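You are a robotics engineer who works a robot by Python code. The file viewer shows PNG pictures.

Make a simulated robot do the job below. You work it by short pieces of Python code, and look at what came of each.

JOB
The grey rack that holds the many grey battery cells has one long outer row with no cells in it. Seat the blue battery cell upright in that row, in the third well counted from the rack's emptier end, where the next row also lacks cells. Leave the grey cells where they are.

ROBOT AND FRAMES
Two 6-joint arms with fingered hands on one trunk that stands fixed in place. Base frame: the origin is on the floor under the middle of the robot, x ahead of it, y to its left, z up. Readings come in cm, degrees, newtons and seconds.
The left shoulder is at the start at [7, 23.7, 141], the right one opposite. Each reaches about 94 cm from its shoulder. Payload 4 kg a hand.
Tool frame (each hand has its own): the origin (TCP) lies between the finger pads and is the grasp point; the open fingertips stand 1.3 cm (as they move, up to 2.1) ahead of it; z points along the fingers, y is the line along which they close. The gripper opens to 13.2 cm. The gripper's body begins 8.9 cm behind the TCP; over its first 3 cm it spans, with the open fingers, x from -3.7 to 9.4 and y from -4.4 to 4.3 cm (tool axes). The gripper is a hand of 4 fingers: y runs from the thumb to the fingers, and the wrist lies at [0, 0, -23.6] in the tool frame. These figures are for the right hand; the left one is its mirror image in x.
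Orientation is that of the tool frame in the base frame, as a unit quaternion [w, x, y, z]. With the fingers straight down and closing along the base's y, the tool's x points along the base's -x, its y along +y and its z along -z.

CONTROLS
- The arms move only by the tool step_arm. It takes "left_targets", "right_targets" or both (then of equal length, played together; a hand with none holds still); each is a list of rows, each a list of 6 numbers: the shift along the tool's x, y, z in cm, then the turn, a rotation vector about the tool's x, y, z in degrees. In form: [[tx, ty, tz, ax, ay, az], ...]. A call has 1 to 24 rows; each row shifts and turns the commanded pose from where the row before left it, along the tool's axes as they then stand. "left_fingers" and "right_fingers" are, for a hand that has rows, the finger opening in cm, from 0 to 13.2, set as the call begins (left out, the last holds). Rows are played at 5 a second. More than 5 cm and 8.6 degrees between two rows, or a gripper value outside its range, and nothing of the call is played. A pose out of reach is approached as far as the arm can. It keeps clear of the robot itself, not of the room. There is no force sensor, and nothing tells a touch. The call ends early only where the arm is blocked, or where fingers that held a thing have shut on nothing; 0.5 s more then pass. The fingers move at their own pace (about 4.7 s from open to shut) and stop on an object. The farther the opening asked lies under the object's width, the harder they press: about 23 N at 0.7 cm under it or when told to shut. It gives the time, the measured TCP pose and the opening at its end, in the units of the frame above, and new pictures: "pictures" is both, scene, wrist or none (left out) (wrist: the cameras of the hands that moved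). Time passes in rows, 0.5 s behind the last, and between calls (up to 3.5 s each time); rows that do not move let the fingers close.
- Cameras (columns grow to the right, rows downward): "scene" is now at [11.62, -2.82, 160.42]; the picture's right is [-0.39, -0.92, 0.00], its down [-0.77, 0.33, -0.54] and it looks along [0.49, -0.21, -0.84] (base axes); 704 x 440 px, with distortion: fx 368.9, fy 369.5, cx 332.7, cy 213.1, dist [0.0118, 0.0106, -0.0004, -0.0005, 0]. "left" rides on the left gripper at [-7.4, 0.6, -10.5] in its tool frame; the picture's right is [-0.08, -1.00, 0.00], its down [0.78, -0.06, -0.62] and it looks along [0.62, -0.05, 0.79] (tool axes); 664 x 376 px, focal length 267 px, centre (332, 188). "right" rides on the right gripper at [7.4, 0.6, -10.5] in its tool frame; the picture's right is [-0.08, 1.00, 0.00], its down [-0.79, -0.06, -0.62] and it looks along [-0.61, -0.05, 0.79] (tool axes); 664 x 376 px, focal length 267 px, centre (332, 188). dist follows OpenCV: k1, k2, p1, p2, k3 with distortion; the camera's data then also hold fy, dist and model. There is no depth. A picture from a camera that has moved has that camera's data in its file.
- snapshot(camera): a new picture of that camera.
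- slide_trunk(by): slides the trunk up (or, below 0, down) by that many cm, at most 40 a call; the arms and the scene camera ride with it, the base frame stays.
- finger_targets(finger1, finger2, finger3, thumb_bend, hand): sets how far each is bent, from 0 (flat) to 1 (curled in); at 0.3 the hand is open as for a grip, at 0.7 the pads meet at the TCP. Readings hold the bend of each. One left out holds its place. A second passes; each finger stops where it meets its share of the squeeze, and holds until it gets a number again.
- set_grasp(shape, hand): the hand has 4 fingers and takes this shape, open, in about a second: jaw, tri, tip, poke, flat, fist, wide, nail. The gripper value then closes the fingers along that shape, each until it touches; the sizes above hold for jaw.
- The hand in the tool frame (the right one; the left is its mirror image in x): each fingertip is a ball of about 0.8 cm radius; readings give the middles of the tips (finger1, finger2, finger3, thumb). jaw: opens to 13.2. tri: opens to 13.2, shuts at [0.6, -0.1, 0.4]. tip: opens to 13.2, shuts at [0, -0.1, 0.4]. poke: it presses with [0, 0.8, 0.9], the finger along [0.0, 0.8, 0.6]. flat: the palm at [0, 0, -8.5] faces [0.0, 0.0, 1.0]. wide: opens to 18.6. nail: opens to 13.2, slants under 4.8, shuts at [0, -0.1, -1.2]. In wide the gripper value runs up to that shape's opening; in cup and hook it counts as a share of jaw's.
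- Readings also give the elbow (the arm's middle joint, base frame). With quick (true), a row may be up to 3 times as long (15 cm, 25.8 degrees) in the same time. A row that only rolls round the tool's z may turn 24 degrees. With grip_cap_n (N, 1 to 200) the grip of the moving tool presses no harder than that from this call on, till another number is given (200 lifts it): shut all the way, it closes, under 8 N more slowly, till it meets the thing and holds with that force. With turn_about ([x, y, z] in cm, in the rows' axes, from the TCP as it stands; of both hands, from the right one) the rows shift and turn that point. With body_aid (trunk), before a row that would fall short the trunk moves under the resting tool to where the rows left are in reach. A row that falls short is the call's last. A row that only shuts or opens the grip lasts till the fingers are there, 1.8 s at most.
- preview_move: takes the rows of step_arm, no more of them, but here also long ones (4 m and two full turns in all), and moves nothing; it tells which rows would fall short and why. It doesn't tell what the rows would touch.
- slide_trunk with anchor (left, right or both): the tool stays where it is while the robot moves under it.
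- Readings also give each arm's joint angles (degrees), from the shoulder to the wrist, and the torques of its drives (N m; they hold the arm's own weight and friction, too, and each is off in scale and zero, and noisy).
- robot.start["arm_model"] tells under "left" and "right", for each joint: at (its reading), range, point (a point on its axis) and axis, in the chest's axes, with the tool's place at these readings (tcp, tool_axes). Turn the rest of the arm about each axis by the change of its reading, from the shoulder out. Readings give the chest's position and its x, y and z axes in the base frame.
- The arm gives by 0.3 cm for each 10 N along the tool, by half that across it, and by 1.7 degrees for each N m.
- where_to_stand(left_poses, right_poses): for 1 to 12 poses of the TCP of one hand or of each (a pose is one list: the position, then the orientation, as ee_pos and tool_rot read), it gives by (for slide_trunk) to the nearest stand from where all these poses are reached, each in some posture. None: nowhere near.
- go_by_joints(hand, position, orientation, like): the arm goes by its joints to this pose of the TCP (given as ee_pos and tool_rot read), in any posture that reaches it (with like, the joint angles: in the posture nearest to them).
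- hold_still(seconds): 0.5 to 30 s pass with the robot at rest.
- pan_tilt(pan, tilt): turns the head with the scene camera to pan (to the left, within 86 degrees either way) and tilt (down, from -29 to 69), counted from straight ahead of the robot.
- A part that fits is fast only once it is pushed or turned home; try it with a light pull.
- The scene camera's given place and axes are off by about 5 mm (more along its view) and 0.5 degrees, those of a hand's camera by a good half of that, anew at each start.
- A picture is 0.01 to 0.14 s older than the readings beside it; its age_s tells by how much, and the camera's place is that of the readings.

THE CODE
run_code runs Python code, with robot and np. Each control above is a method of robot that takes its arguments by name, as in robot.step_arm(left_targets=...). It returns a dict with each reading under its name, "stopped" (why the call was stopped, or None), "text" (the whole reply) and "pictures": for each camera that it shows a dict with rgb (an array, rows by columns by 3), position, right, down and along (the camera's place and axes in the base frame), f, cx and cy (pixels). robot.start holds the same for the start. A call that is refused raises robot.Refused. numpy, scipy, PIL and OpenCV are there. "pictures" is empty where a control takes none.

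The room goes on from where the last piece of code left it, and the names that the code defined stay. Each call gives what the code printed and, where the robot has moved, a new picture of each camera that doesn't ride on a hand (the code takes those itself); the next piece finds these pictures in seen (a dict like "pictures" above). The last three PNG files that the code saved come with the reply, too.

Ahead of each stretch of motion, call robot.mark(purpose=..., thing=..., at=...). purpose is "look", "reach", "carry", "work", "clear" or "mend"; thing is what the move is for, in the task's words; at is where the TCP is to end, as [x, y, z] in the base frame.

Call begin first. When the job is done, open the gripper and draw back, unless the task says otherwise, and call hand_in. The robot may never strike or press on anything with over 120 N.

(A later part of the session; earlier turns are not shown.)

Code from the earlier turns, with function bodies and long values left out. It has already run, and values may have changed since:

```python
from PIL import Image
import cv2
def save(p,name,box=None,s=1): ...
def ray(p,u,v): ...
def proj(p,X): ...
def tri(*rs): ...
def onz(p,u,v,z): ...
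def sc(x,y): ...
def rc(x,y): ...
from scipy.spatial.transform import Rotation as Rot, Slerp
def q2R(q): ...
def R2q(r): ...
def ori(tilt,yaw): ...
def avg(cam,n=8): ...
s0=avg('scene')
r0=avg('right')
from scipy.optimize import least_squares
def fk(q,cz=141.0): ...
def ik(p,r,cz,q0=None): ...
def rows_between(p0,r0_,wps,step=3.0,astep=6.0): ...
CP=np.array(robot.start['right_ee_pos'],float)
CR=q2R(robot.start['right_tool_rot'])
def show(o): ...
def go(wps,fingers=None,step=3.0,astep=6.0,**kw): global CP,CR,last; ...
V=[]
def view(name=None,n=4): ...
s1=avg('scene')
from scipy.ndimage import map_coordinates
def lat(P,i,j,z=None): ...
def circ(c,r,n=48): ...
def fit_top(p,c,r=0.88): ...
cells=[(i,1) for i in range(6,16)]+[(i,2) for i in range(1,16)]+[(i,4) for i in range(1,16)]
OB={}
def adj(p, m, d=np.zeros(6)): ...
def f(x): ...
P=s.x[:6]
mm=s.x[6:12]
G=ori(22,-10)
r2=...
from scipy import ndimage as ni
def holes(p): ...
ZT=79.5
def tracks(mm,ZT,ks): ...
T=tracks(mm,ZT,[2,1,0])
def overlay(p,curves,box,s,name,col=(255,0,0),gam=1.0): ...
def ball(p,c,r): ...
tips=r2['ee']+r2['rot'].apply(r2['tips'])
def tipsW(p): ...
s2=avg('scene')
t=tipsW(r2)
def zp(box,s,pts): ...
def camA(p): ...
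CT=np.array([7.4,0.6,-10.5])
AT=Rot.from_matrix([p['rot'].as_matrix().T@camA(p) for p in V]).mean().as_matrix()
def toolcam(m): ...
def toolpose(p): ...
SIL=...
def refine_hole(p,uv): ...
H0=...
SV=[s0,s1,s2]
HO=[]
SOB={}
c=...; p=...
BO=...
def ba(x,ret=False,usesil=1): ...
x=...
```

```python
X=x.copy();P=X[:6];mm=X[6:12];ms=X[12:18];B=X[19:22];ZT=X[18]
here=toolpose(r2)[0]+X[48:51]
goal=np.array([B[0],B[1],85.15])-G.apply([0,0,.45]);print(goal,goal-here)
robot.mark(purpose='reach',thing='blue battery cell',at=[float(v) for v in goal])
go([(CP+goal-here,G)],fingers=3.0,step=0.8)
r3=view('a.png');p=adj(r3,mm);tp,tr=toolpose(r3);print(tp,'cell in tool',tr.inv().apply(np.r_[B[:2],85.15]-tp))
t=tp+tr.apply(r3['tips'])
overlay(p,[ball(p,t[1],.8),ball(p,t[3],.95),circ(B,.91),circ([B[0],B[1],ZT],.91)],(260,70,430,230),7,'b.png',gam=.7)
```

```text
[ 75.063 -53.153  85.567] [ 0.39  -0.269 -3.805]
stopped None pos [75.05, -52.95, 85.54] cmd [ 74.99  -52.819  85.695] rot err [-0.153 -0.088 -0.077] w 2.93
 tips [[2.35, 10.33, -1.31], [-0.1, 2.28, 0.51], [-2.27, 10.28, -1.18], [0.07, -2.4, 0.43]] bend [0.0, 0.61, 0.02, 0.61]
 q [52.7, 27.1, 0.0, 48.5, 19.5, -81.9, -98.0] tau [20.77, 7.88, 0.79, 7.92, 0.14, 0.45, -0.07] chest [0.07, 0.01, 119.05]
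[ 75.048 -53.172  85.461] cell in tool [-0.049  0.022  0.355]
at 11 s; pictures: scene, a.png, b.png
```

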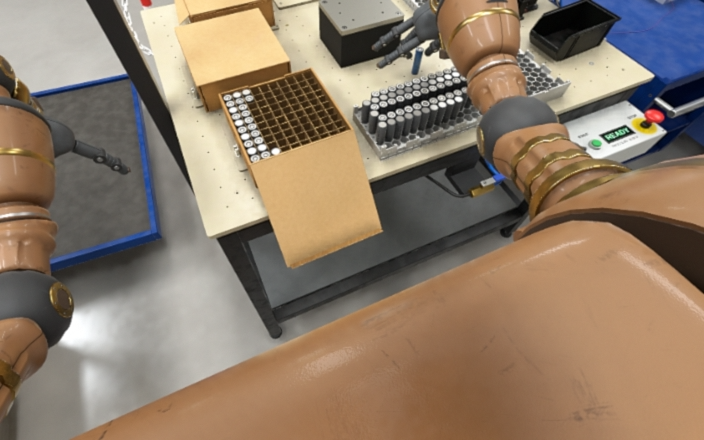

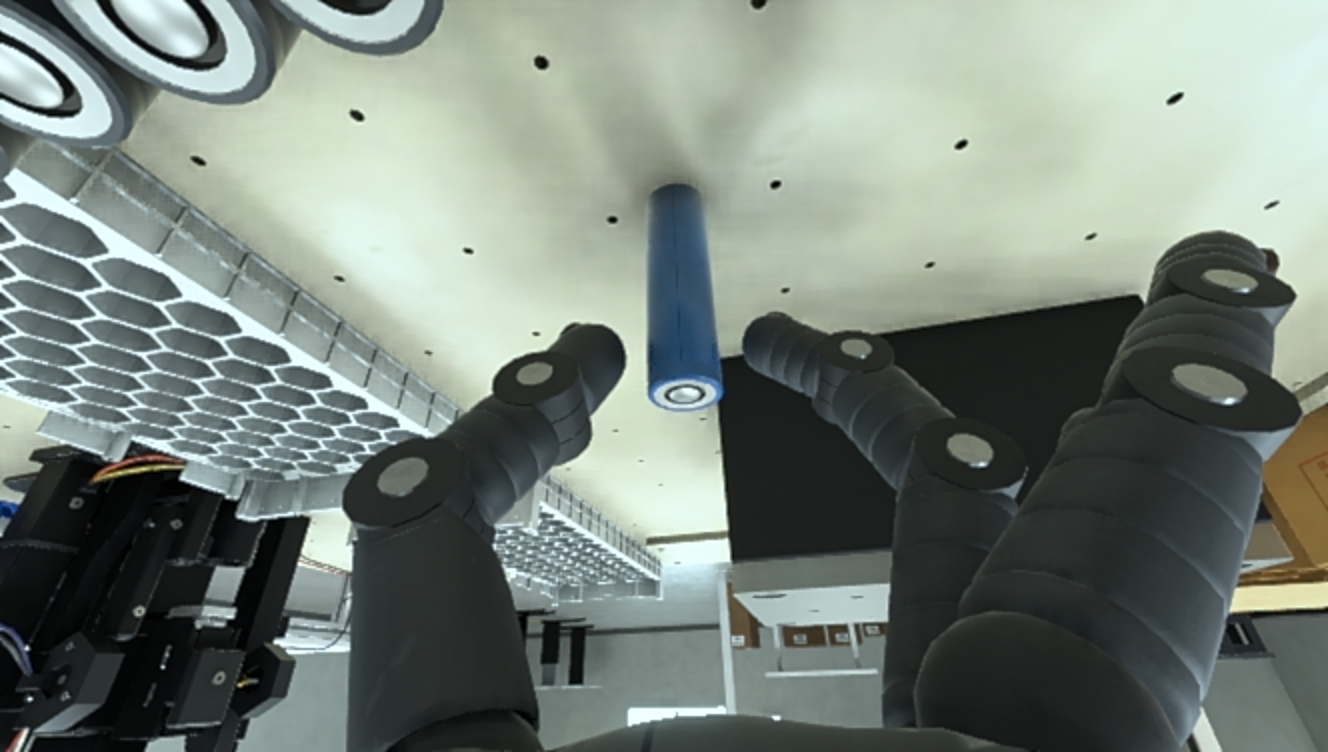

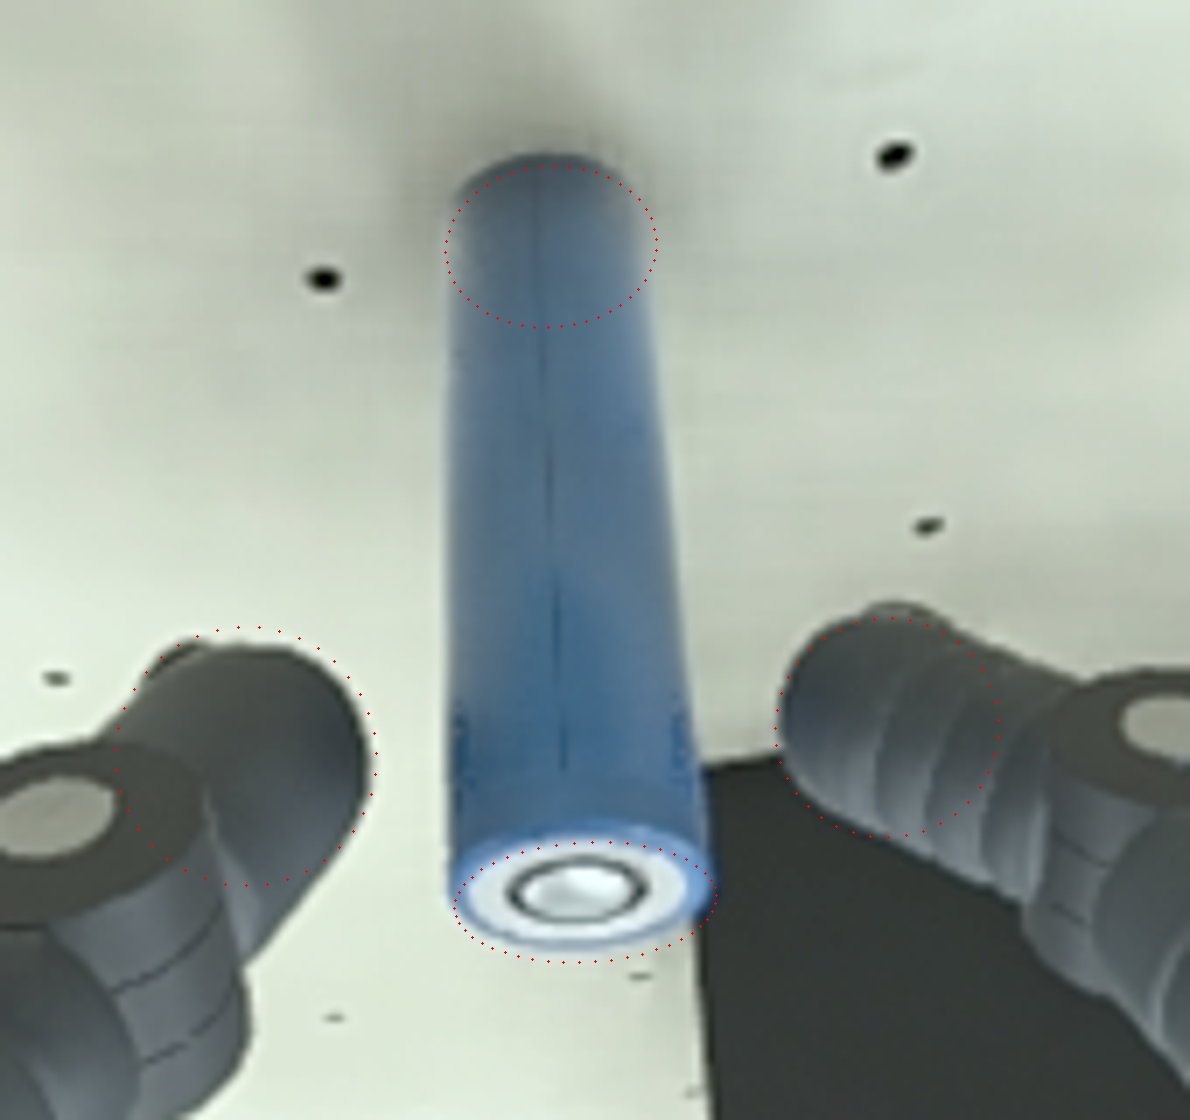

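```python
H=X[54:].reshape(-1,2)
for n,h in enumerate(H):
    uv=refine_hole(r3,proj(adj(r3,mm),np.r_[h,ZT])[0]+[-1,-1])
    if uv: HO.append(('h',3,n,np.array(uv)))
BO.append(('h',3,zp((260,70),7,(577,890))))
SIL+=[(np.array([0,2.28,.5]),0,zp((260,70),7,[(850,621),(805,650),(781,720),(800,782)])),(np.array([0,-2.42,.38]),1,zp((260,70),7,[(285,647),(335,675),(362,720),(370,765)]))]
s=least_squares(ba,np.r_[X[:54],np.zeros(6),X[54:]],loss='soft_l1',f_scale=2);X=s.x;o,C=ba(X,True)
P=X[:6];mm=X[6:12];ms=X[12:18];B=X[19:22];ZT=X[18]
print(P,mm,ZT,B,toolcam(mm)['position'],{k:round(v.std(),2) for k,v in o.items()});print(X[24:60].reshape(-1,6))
TC=toolcam(mm)
def true_tool(c):
    R_=Rot.from_matrix(camA(c)@camA(TC).T);return c['position']-R_.apply(TC['position']),R_
tp3,tr3=true_tool(C['h',3]);e=tr3.inv().apply(np.r_[B[:2],85.12]-tp3);print(tp3,e)
bot0=tr3.inv().apply(np.r_[B[:2],ZT]-tp3);top0=tr3.inv().apply(B-tp3);print(bot0,top0)
if np.abs(e[:2]).max()<.12:
    last=robot.step_arm(right_targets=[[0]*6]*3,right_fingers=0,grip_cap_n=7.5);show(last)
    r4=view();
    def circ3(c,ax,r,n=48):
        ax=ax/np.linalg.norm(ax);a=np.cross([0,1,0],ax);a/=np.linalg.norm(a);b=np.cross(ax,a);t=np.linspace(0,2*np.pi,n,endpoint=False)
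        return c+r*(np.outer(np.cos(t),a)+np.outer(np.sin(t),b))
    def intool(p):
        q=dict(TC);q['rgb']=p['rgb'];q['f32']=p['f32'];return q
    overlay(intool(r3),[circ3(bot0,top0-bot0,.9),circ3(top0,top0-bot0,.9)],(290,80,400,220),8,'a.png',gam=.7)
    overlay(intool(r4),[circ3(bot0,top0-bot0,.9),circ3(top0,top0-bot0,.9)],(290,80,400,220),8,'b.png',gam=.7)
```

```text
[ 55.106 -64.214   0.437   1.981   1.708  86.825] [-0.45  -0.299 -0.505 -0.209 -0.288  0.03 ] 79.98682814570714 [ 75.127 -53.188  86.409] [  7.979   0.194 -10.713] {'pri': np.float64(0.62), 'lat': np.float64(0.49), 'hol': np.float64(0.45), 'blu': np.float64(0.42), 'sil': np.float64(0.42)}
[[-0.002 -0.007 -0.002 -0.004  0.026  0.002]
 [-0.     0.006  0.003  0.005 -0.024 -0.018]
 [-0.055 -0.002 -0.049 -0.008  0.079  0.021]
 [ 0.049  0.016  0.041  0.054 -0.054  0.024]
 [-0.037 -0.029 -0.045 -0.04   0.012 -0.061]
 [ 0.045  0.016  0.052 -0.014 -0.062  0.007]]
[ 75.1   -53.157  85.526] [ 0.124 -0.025  0.388]
[ 2.062 -0.016  5.141] [-0.363 -0.028 -0.805]
at 11 s; pictures: none, as the robot has not moved
```

```python
def circ3(c,ax,r,n=48):
    ax=ax/np.linalg.norm(ax);a=np.cross([0,1,0],ax);a/=np.linalg.norm(a);b=np.cross(ax,a);t=np.linspace(0,2*np.pi,n,endpoint=False)
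    return c+r*(np.outer(np.cos(t),a)+np.outer(np.sin(t),b))
def intool(p):
    q=dict(TC);q['rgb']=p['rgb'];q['f32']=p['f32'];return q
d=np.array([0.09,-0.02,-0.035])
last=robot.step_arm(right_targets=[list(map(float,d))+[0,0,0]]+[[0]*6]*4,right_fingers=0,grip_cap_n=7.5);CP=CP+CR.apply(d);show(last)
r4=view()
overlay(intool(r3),[circ3(bot0,top0-bot0,.9),circ3(top0,top0-bot0,.9)],(290,80,400,220),8,'a.png',gam=.7)
overlay(intool(r4),[circ3(bot0-d,top0-bot0,.9),circ3(top0-d,top0-bot0,.9)],(290,80,400,220),8,'b.png',gam=.7)
```

```text
stopped None pos [74.95, -52.9, 85.42] cmd [ 74.892 -52.822  85.694] rot err [-0.153 -0.088 -0.077] w 1.52
 tips [[2.32, 9.46, -0.57], [0.02, 1.42, 0.49], [-2.31, 9.37, -0.44], [0.04, -1.74, 0.28]] bend [0.09, 0.66, 0.1, 0.65]
 q [52.2, 27.2, 0.0, 49.2, 19.7, -82.2, -97.8] tau [21.64, 7.76, 0.71, 8.19, 0.19, 0.53, -0.1] chest [0.07, 0.01, 119.04]
at 13 s; pictures: scene, a.png, b.png
```

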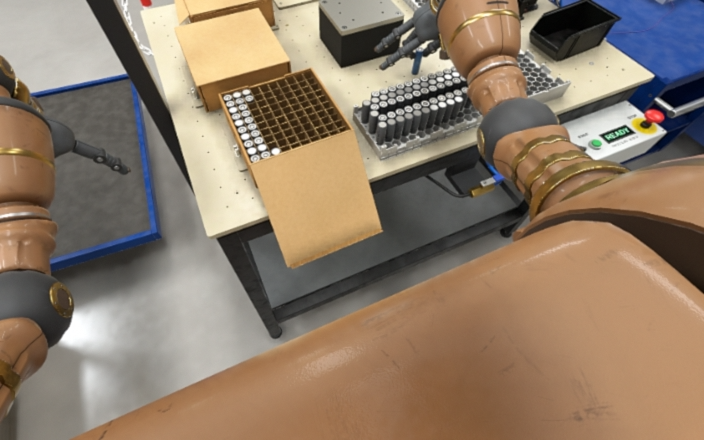

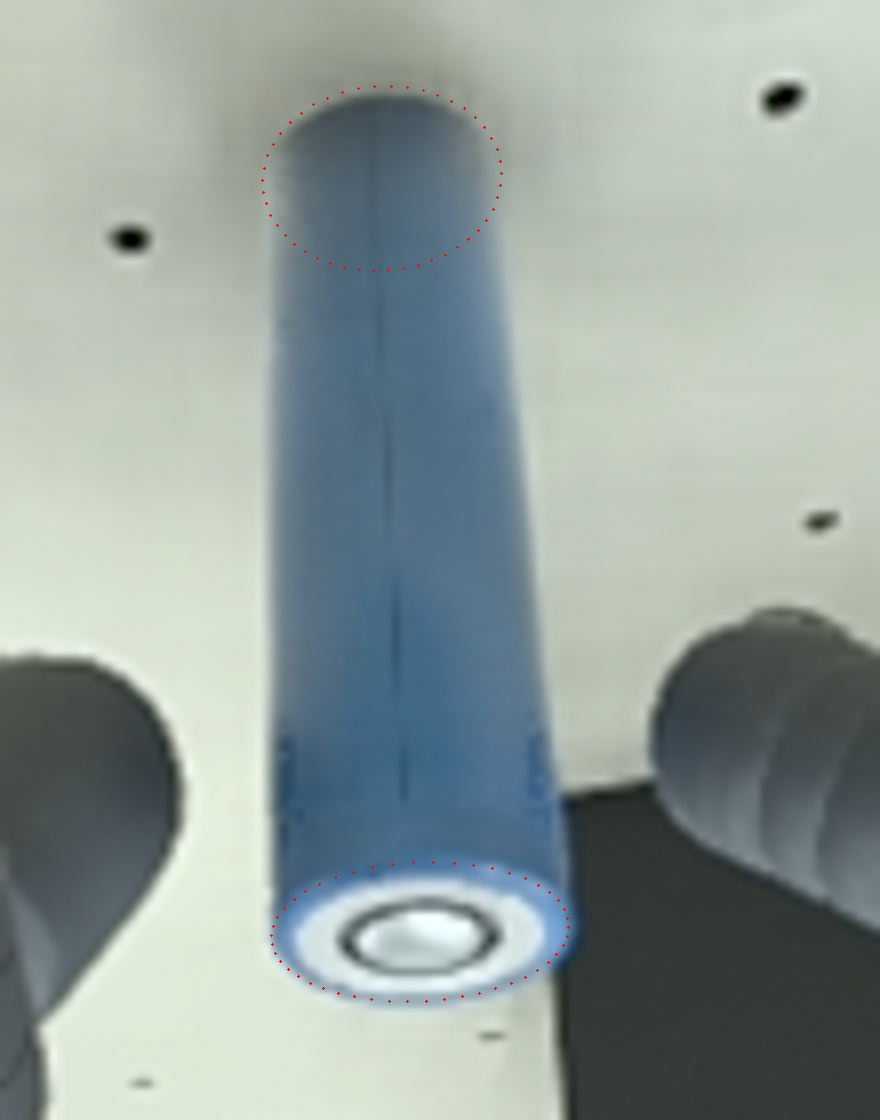

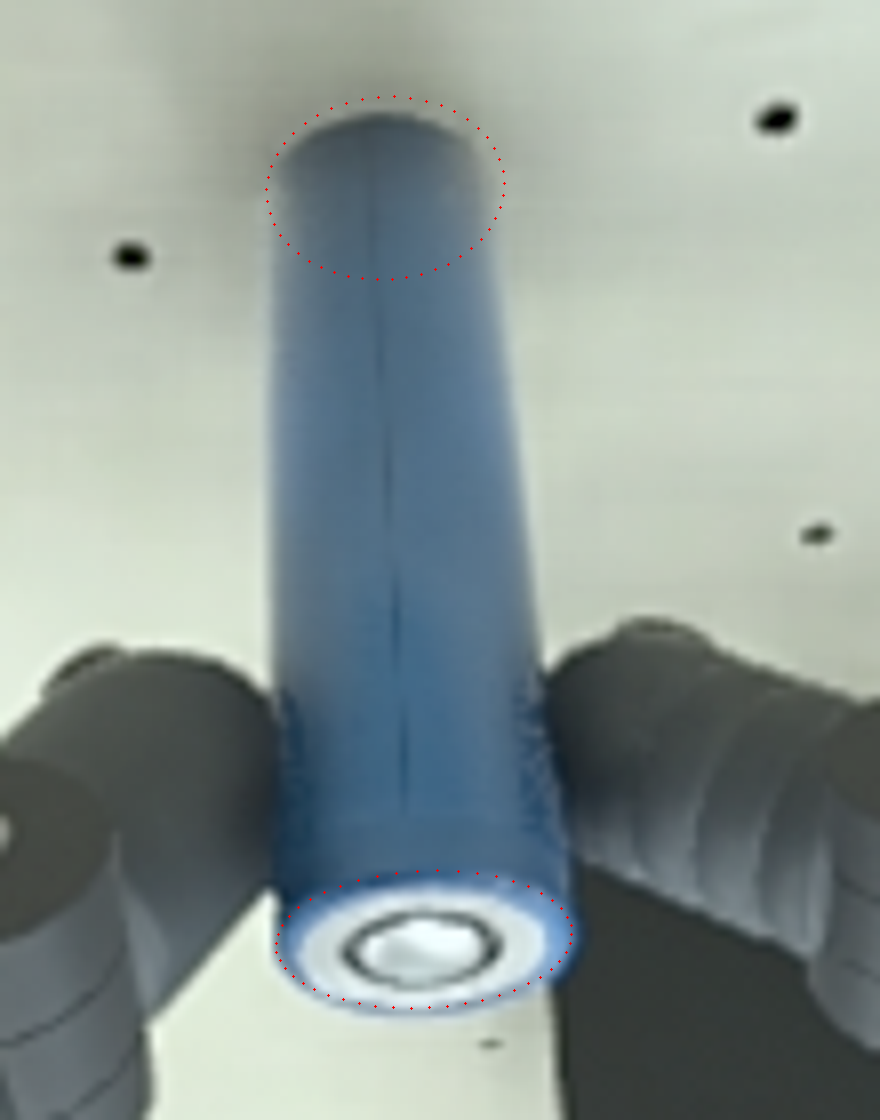

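```python
H=X[60:].reshape(-1,2)
for n,h in enumerate(H):
    uv=refine_hole(r4,proj(adj(r4,mm),np.r_[h,ZT])[0])
    if uv: HO.append(('h',4,n,np.array(uv)))
s=least_squares(ba,np.r_[X[:60],np.zeros(6),X[60:]],loss='soft_l1',f_scale=2);X=s.x;o,C=ba(X,True)
P=X[:6];mm=X[6:12];ms=X[12:18];B=X[19:22];ZT=X[18];TC=toolcam(mm)
tp4,tr4=true_tool(C['h',4]);tp3,tr3=true_tool(C['h',3]);print(tp3,tp4,B,ZT,P)
bot4=tr4.inv().apply(np.r_[B[:2],ZT]-tp4);top4=tr4.inv().apply(B-tp4);print(bot4,top4,(proj(TC,top4)+.5-[290,80])*8)
def hexv(P,i,j,z):
    c=lat(P,i,j,z);a=np.radians(P[2]+60*np.arange(7));return c+P[3]/np.sqrt(3)*np.stack([np.cos(a),np.sin(a),0*a],1)
def edges(P,lst,z,n=7):
    out=[]
    for i,j,es in lst:
        v=hexv(P,i,j,z)
        for e in es: out+=[v[e]+(v[e+1]-v[e])*t for t in np.linspace(.1,.9,n)]
    return np.array(out)
EL=[(i,0,[0,1,5]) for i in range(1,6)]+[(i,1,[1]) for i in range(0,5)]
from scipy.optimize import minimize
def score(c,Pq,z,EL=EL):
    g=ni.gaussian_filter(c['f32'].mean(2),.6);return map_coordinates(g,proj(c,edges(Pq,EL,z))[:,::-1].T,order=3,prefilter=False).mean()
for k in (0,1):
    zs=np.arange(81,83.5,.05);z=zs[np.argmax([score(C['h',k],P,z) for z in zs])]
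    r=minimize(lambda a:-score(C['h',k],P+[0,a[0],0,0,0,0],a[1]),[0,z],method='Powell');print(k,z,r.x)
ZR=r.x[1]
overlay(C['h',1],[edges(P,EL,ZR),circ(lat(P,2,0,ZR),.91),circ(lat(P,2,0,P[5]-6.42),.2,12)],(180,0,320,80),10,'a.png')
# mean ring on raised wall
print('boss',tri(ray(C['h',0],*zp((200,150),10,(591,313))),ray(C['h',1],*zp((170,0),7,(749,107)))), 'target',lat(P,2,0,ZR))
G2=ori(22,18)
tgt=lat(P,2,0,ZR);tcp_t=tgt-G2.apply(bot4);print(tcp_t,CP-tp4)
wp=[(CP+[0,0,6.5],G),(CP+[-2,-.6,9.2],ori(22,-8)),(np.r_[tcp_t[:2]+[2,.9],94.9],ori(22,16)),(np.r_[tcp_t[:2]+[0,.3],93.5],G2),(tcp_t+[0,.3,2],G2)]
rows,_,_=rows_between(CP,CR,wp+[(tcp_t+[0,.3,-2],G2)],2.2,4);print(len(rows),robot.preview_move(right_targets=rows)['text'])
```

```text
[ 75.077 -53.153  85.53 ] [ 74.916 -53.106  85.52 ] [ 75.1   -53.184  86.416] 79.99748229382254 [ 55.096 -64.206   0.445   1.98    1.707  86.834]
[ 1.897 -0.035  5.19 ] [-0.517 -0.046 -0.757] [[418.245 950.373]]
0 81.89999999999995 [-0.002 81.915]
1 81.94999999999995 [ 0.013 81.943]
boss (array([ 53.86 , -58.08 ,  83.106]), [0.02, 0.02]) target [ 55.065 -60.245  81.943]
[ 54.878 -60.27   87.466] [-0.024  0.284  0.174]
19 every row is in reach
right fingertips at the last pose, as now bent (base frame): [[49.6, -51.8, 85.0], [54.6, -58.7, 84.8], [53.8, -50.5, 86.6], [55.4, -61.6, 85.0]]
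at 13 s; pictures: scene, a.png
```

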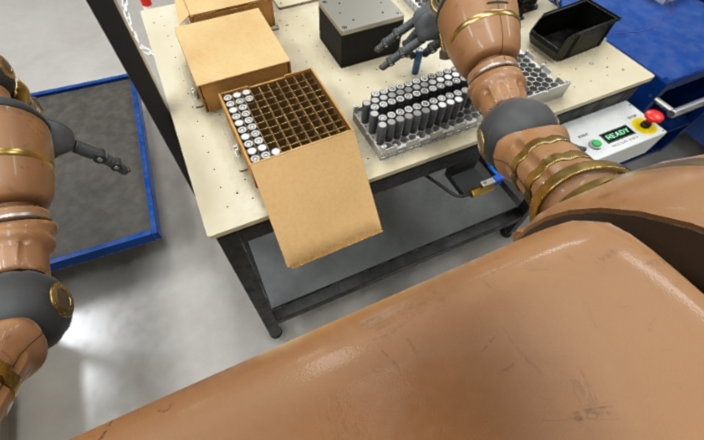

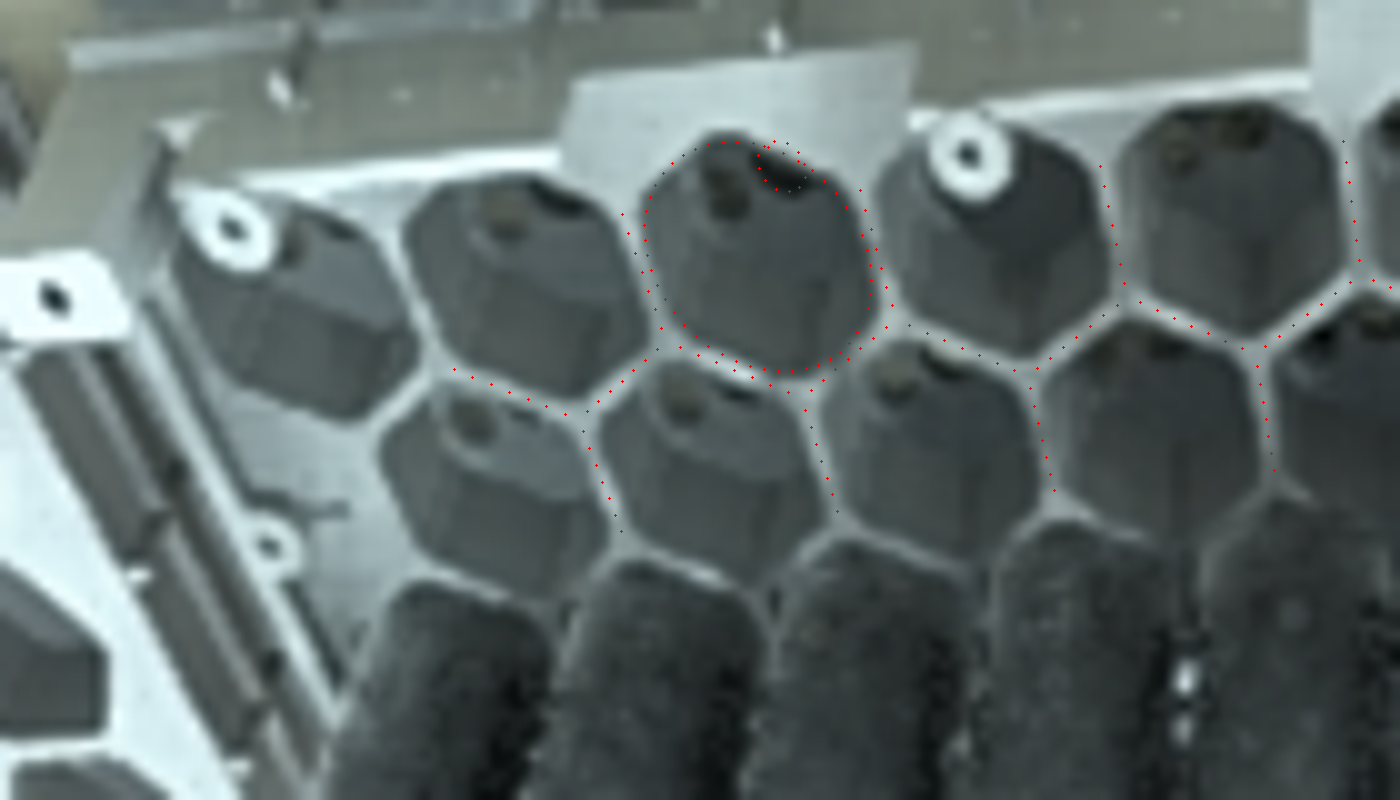

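```python
robot.mark(purpose='carry',thing='blue battery cell',at=[54.9,-60.3,85.9])
go([(CP+[0,0,.6],G),(CP+[0,0,2],G)]+wp[:-1]+[(tcp_t+[0,.25,2.7],G2),(tcp_t+[0,.25,2.0],G2)],step=2.3,astep=4)
r5=view('a.png')
overlay(intool(r5),[circ3(bot4,top4-bot4,.9),circ3(top4,top4-bot4,.9)],(290,80,400,220),8,'b.png',gam=.7)
overlay(adj(r5,mm),[edges(P,EL,ZR),circ(lat(P,2,0,ZR),.91)],(250,40,430,170),7,'c.png')
```

```text
stopped None pos [54.83, -60.02, 89.36] cmd [ 54.878 -60.02   89.466] rot err [-0.149  0.267  0.031] w 1.51
 tips [[2.28, 7.82, 0.4], [0.02, 1.42, 0.49], [-2.3, 7.86, 0.41], [0.04, -1.74, 0.28]] bend [0.26, 0.66, 0.27, 0.65]
 q [12.8, 67.2, 0.0, 84.2, 74.7, -80.5, -113.5] tau [10.16, 20.6, 1.31, 3.4, 0.42, 0.5, -0.19] chest [0.05, -0.0, 119.05]
at 17 s; pictures: scene, a.png, b.png, c.png
```

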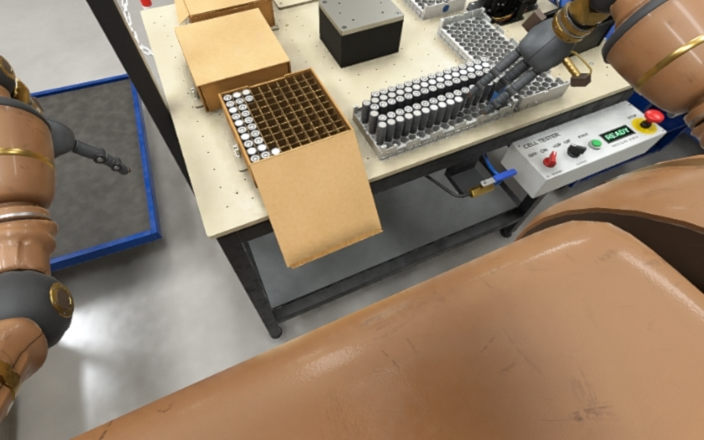

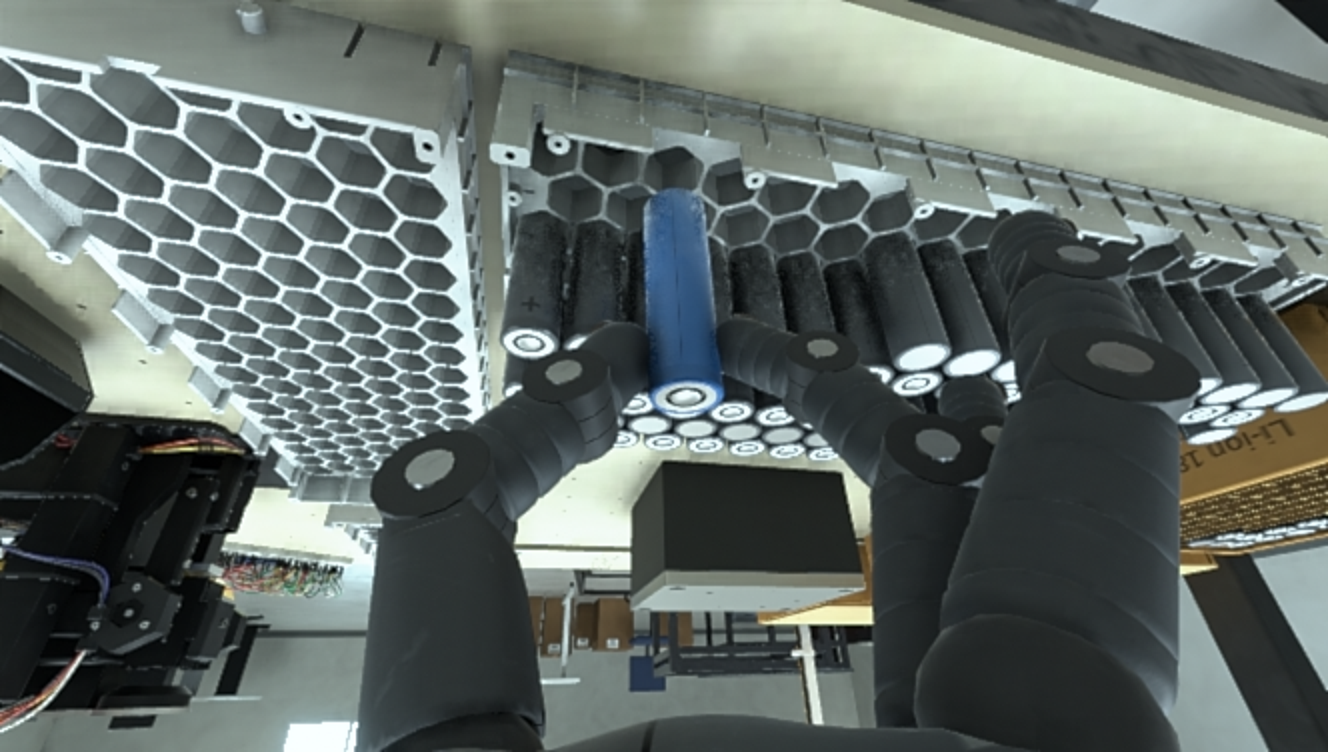

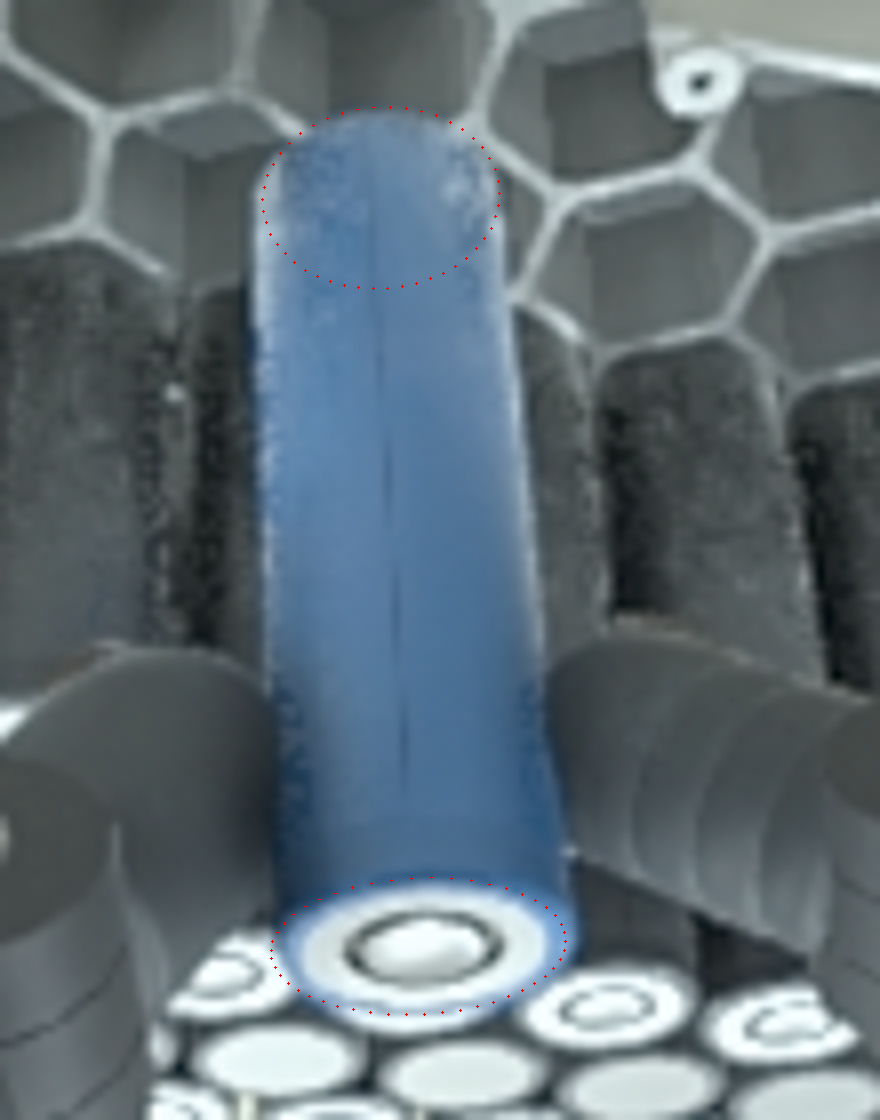

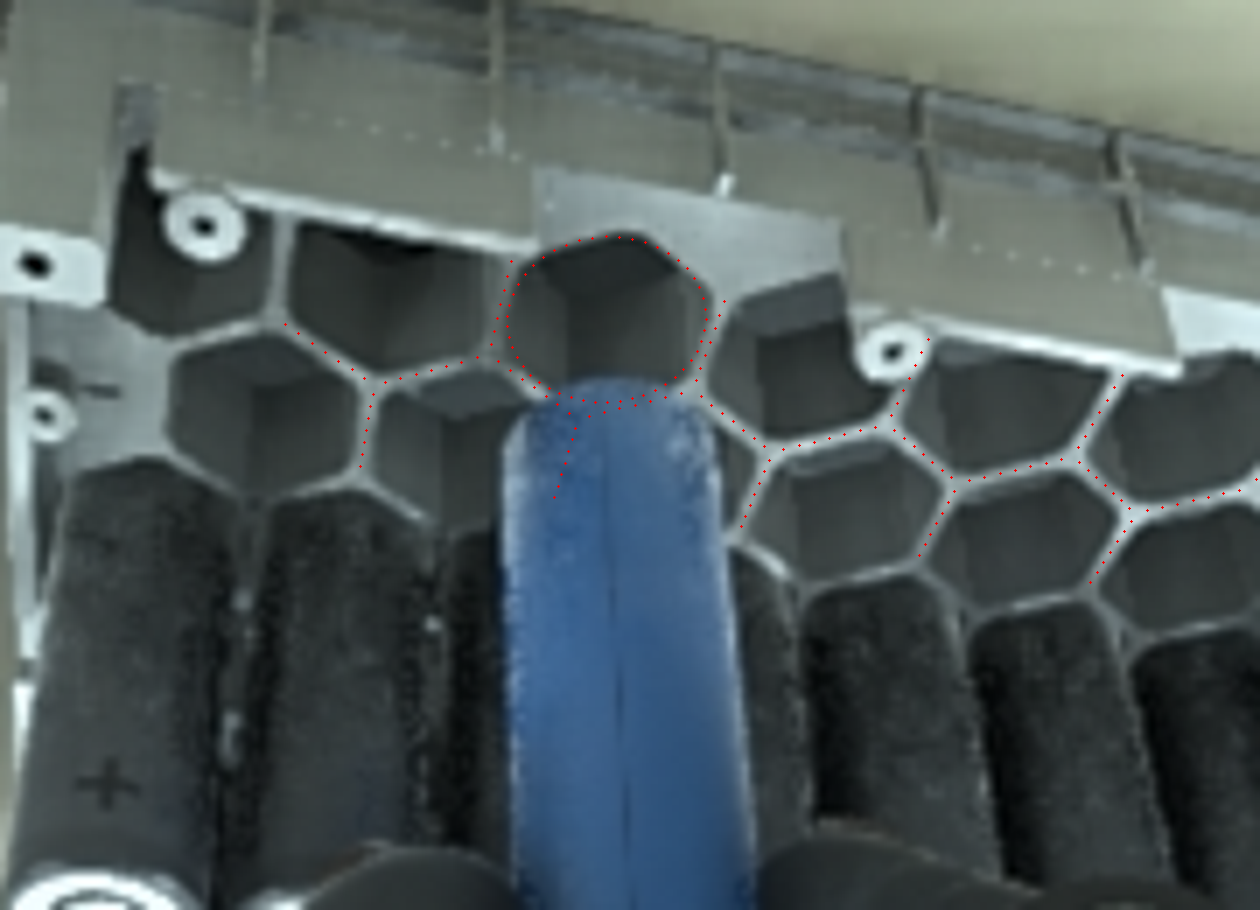

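```python
r6=view()
print('change',np.abs(r6['f32']-r5['f32'])[100:250,480:620].mean(),r6['position']-r5['position'])
def ridge_obs(c,lst,mask=None):
    g=ni.gaussian_filter(c['f32'].mean(2),.5);out=[]
    blue=ni.binary_dilation((c['f32'][...,2]-c['f32'][...,0])>40,iterations=5)
    for i,j,es in lst:
        v=hexv(P,i,j,ZR)
        for e in es:
            a,b=proj(c,v[e:e+2]);t=(b-a)/np.linalg.norm(b-a);n=np.array([-t[1],t[0]])
            Xs=np.array([v[e]+(v[e+1]-v[e])*u for u in np.linspace(.3,.7,5)]);uv=proj(c,Xs)
            if blue[uv[:,1].round().astype(int),uv[:,0].round().astype(int)].any():continue
            ss=np.arange(-3.5,3.51,.1);pr=np.array([map_coordinates(g,(uv+n*s_)[:,::-1].T,order=3,prefilter=False).mean() for s_ in ss])
            k=pr.argmax();base=max(pr[:k+1].min(),pr[k:].min())
            if pr[k]-base<15:continue
            w=np.clip(pr-(base+.4*(pr[k]-base)),0,None);out.append((i,j,e,uv[2]+n*(w@ss)/w.sum(),n))
    return out
EL2=[(0,0,[0,1])]+[(i,0,[0,1,5]) for i in range(1,6)]+[(i,1,[1]) for i in range(0,5)]
def locate(p,tops):
    c=adj(p,mm)
    for it in range(2):
        ro=ridge_obs(c,EL2);to=[]
        for i,j in tops:
            cc,r,e=fit_top(c,lat(P,i,j),.83)
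            if e<.035: to.append((i,j,proj(c,cc)[0]))
        def f(d):
            c=adj(p,mm,d[:6]);l=[d/[.1,.1,.1,.12,.12,.12,.04]]
            l.append([(proj(c,hexv(P,i,j,ZR+d[6])[e:e+2].mean(0))[0]-uv)@n/.2 for i,j,e,uv,n in ro])
            l+=[(proj(c,lat(P,i,j))[0]-uv)/.4 for i,j,uv in to]
            return np.concatenate(l)
        s=least_squares(f,np.zeros(7),loss='soft_l1');c=adj(p,mm,s.x[:6])
    print(len(ro),len(to),'d',s.x,'rms',s.fun.std())
    return c,s.x[6]
c6,dz=locate(r6,[(0,2),(6,1),(7,1),(7,2),(2,6),(3,6),(4,6),(5,6),(6,6),(3,4)])
tp,tr=true_tool(c6)
print('tool',tp,'bottom',tp+tr.apply(bot4),'top',tp+tr.apply(top4),'target',tgt)
for p in (r3,r4,r6):
    print('seam',[round(float((lambda a,k:k+0.5*(a[k-1]-a[k+1])/(a[k-1]-2*a[k]+a[k+1]))(a:=ni.convolve1d(p['f32'][v:v+6].mean((0,2)),[-.25,0,.5,0,-.25]),333+int(a[333:345].argmin()))),2) for v in (100,110,120,130,140,150,160,170)])
for v in (104,110,118,126,140,155):
    print(v,r6['f32'][v:v+3,318:328].mean((0,2)).round(0),r6['f32'][v:v+3,349:362].mean((0,2)).round(0))
tt=np.linspace(0,1,30)
side=[np.array([bot4+(top4-bot4)*u+[0,sg*.92,0] for u in tt]) for sg in(-1,1)]
overlay(intool(r6),side,(300,80,380,170),12,'a.png',gam=.7)
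overlay(intool(r4),side,(300,80,380,170),12,'b.png',gam=.7)
s3=avg('scene');save(s3,'c.png',(440,50,560,140),9)
```

```text
change 1.6371984 [0. 0. 0.]
17 10 d [ 0.003  0.026 -0.002 -0.023  0.036 -0.023  0.008] rms 0.8045451574259243
tool [ 54.881 -60.243  89.203] bottom [ 55.046 -60.234  83.679] top [ 55.086 -60.223  90.098] target [ 55.065 -60.245  81.943]
seam [336.05, 336.55, 337.03, 337.94, 337.99, 338.96, 339.02, 340.02]
seam [335.98, 336.12, 337.03, 337.97, 338.01, 339.0, 339.01, 339.99]
seam [343.89, 336.01, 336.98, 337.85, 338.01, 338.97, 339.06, 340.01]
104 [ 50.  50.  47.  72. 140. 140. 124. 100.  88.  85.] [118. 121. 129.  91.  60.  73.  74.  71.  87. 145. 165. 172. 155.]
110 [ 53.  53.  50.  77. 150. 148. 129. 113. 102.  94.] [100. 108. 128. 142.  80.  61.  84. 129. 147. 113.  77.  73.  72.]
118 [ 28.  25.  19.  64. 142. 139. 117. 107. 105. 100.] [ 97. 108. 125. 138. 137.  72.  56.  77. 103. 131. 149. 142. 112.]
126 [ 24.  31.  24.  46. 102. 115. 113. 104. 107. 105.] [100. 102. 104. 115. 134. 133.  66.  45.  44.  46.  51.  61.  79.]
140 [25. 33. 32. 34. 65. 96. 99. 97. 99. 95.] [ 85.  86.  89.  92.  99. 114. 134.  77.  50.  53.  48.  48.  44.]
155 [29. 35. 41. 40. 50. 84. 87. 80. 79. 78.] [78. 77. 75. 74. 74. 75. 82. 95. 93. 58. 52. 53. 54.]
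at 17 s; pictures: a.png, b.png, c.png
```

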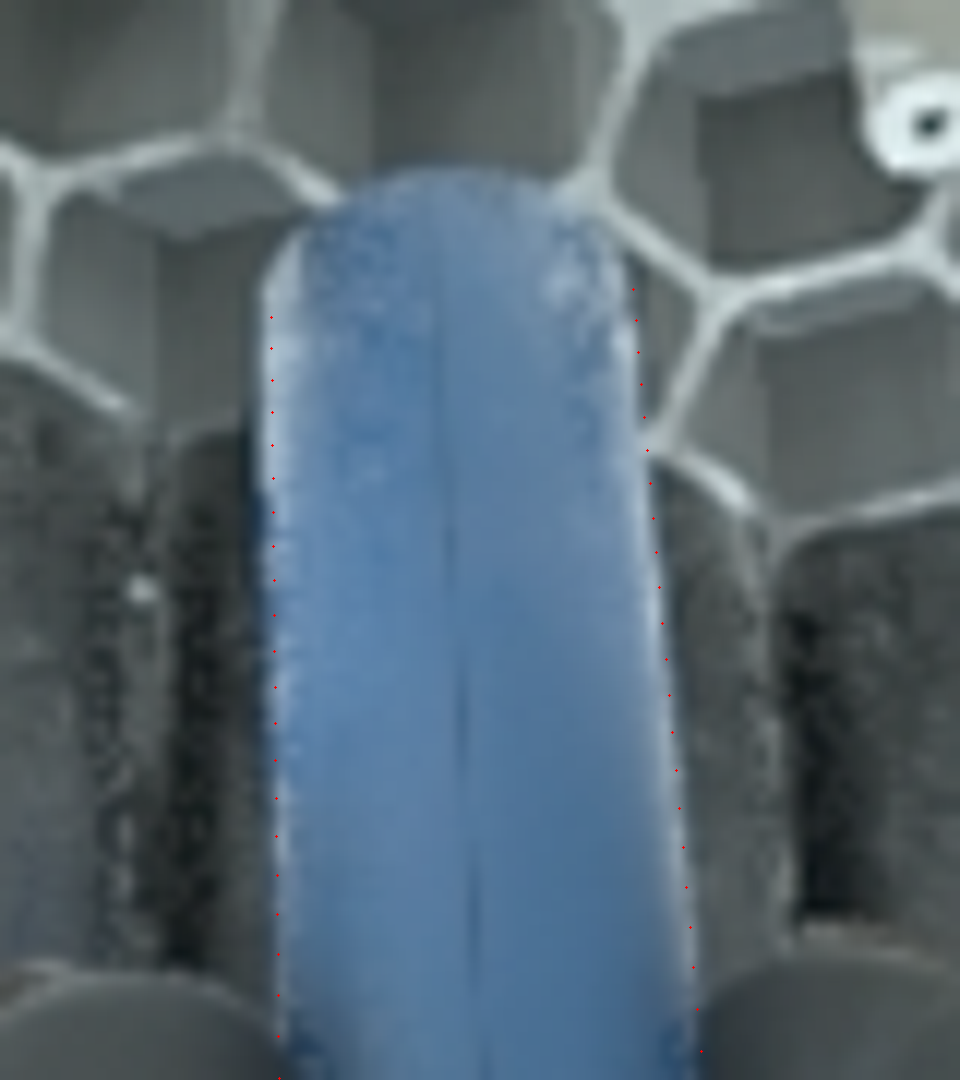

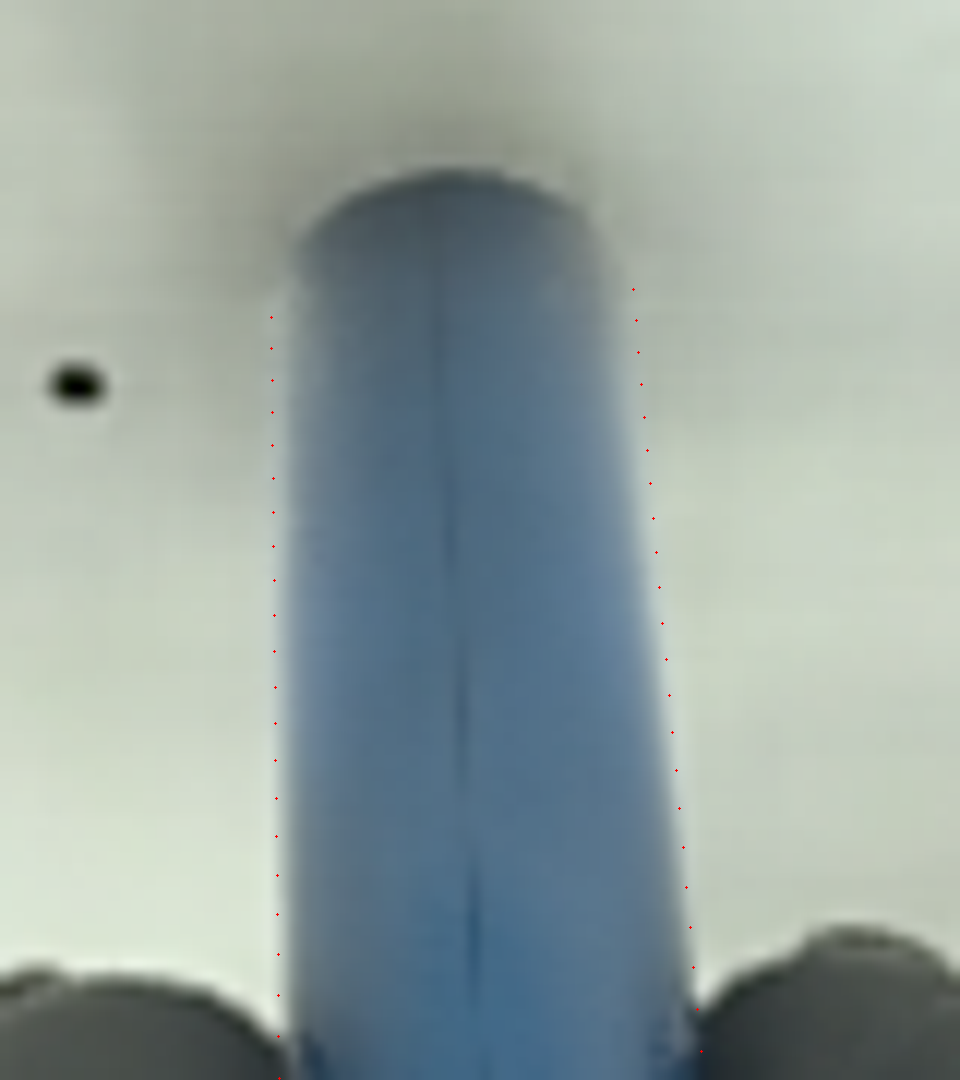

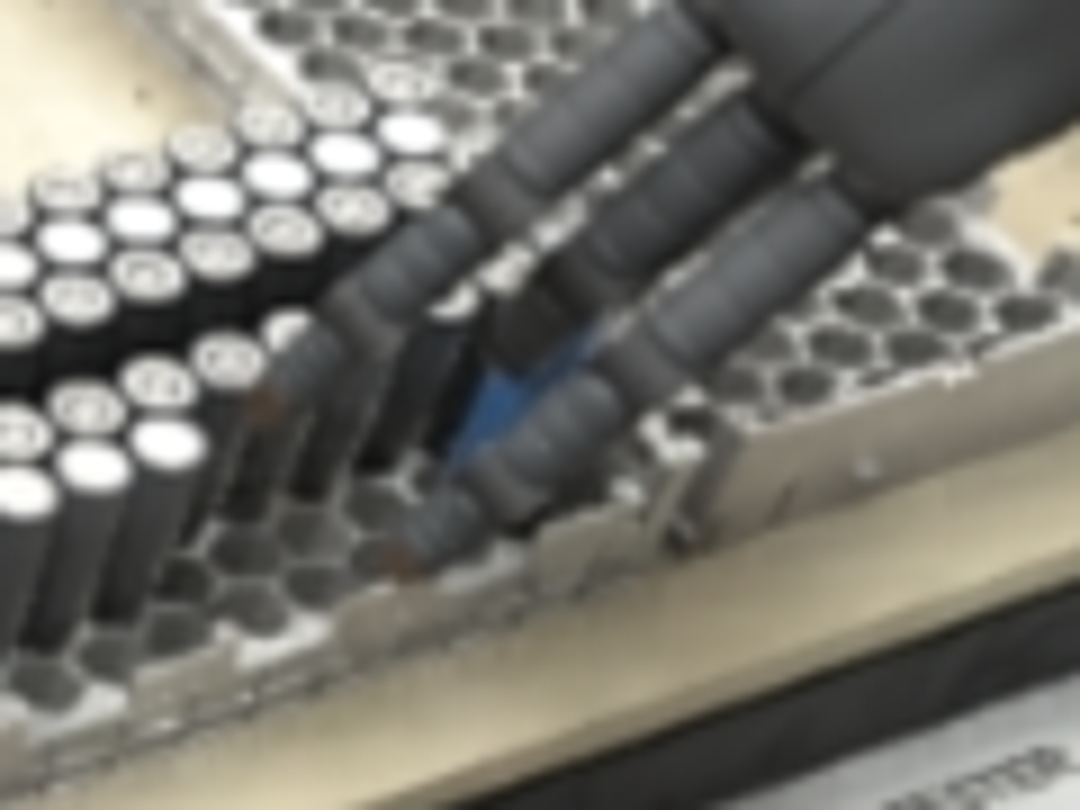

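```python
bot=bot4+[0,-.04,0];top=top4+[0,.03,0]
e=tgt+[0,0.005,.25]-(tp+tr.apply(bot));print(e)
go([(CP+e,G2)],step=.4)
TOPS=[(0,2),(6,1),(7,1),(7,2),(2,6),(3,6),(4,6),(5,6),(6,6),(3,4)]
def check():
    global tp,tr,c
    p=view();c,dz=locate(p,TOPS);tp,tr=true_tool(c)
    print('tool',tp,'bottom',tp+tr.apply(bot),'top',tp+tr.apply(top),'target',tgt)
    save(p,'a.png',None,2)
    overlay(intool(p),[circ3(bot,top-bot,.9),circ3(top,top-bot,.9)],(290,80,400,220),8,'b.png',gam=.7)
    overlay(c,[edges(P,EL,ZR),circ(tgt,.91)],(280,65,400,150),10,'c.png')
    return p
r7=check()
```

```text
[ 0.007  0.032 -1.487]
stopped None pos [54.82, -60.1, 87.94] cmd [ 54.884 -59.987  87.979] rot err [-0.188  0.374  0.145] w 1.51
 tips [[2.28, 7.82, 0.4], [0.02, 1.42, 0.49], [-2.3, 7.86, 0.41], [0.04, -1.74, 0.28]] bend [0.26, 0.66, 0.27, 0.65]
 q [11.9, 66.3, 0.0, 83.9, 73.8, -79.5, -113.9] tau [10.58, 20.47, 0.77, 3.43, 0.41, 0.46, -0.05] chest [0.08, -0.0, 119.05]
16 5 d [-0.145 -0.048 -0.153 -0.035  0.072 -0.035  0.002] rms 1.4411527148867693
tool [ 54.867 -60.205  87.858] bottom [ 55.039 -60.244  82.334] top [ 55.063 -60.156  88.752] target [ 55.065 -60.245  81.943]
at 19 s; pictures: scene, a.png, b.png, c.png
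```

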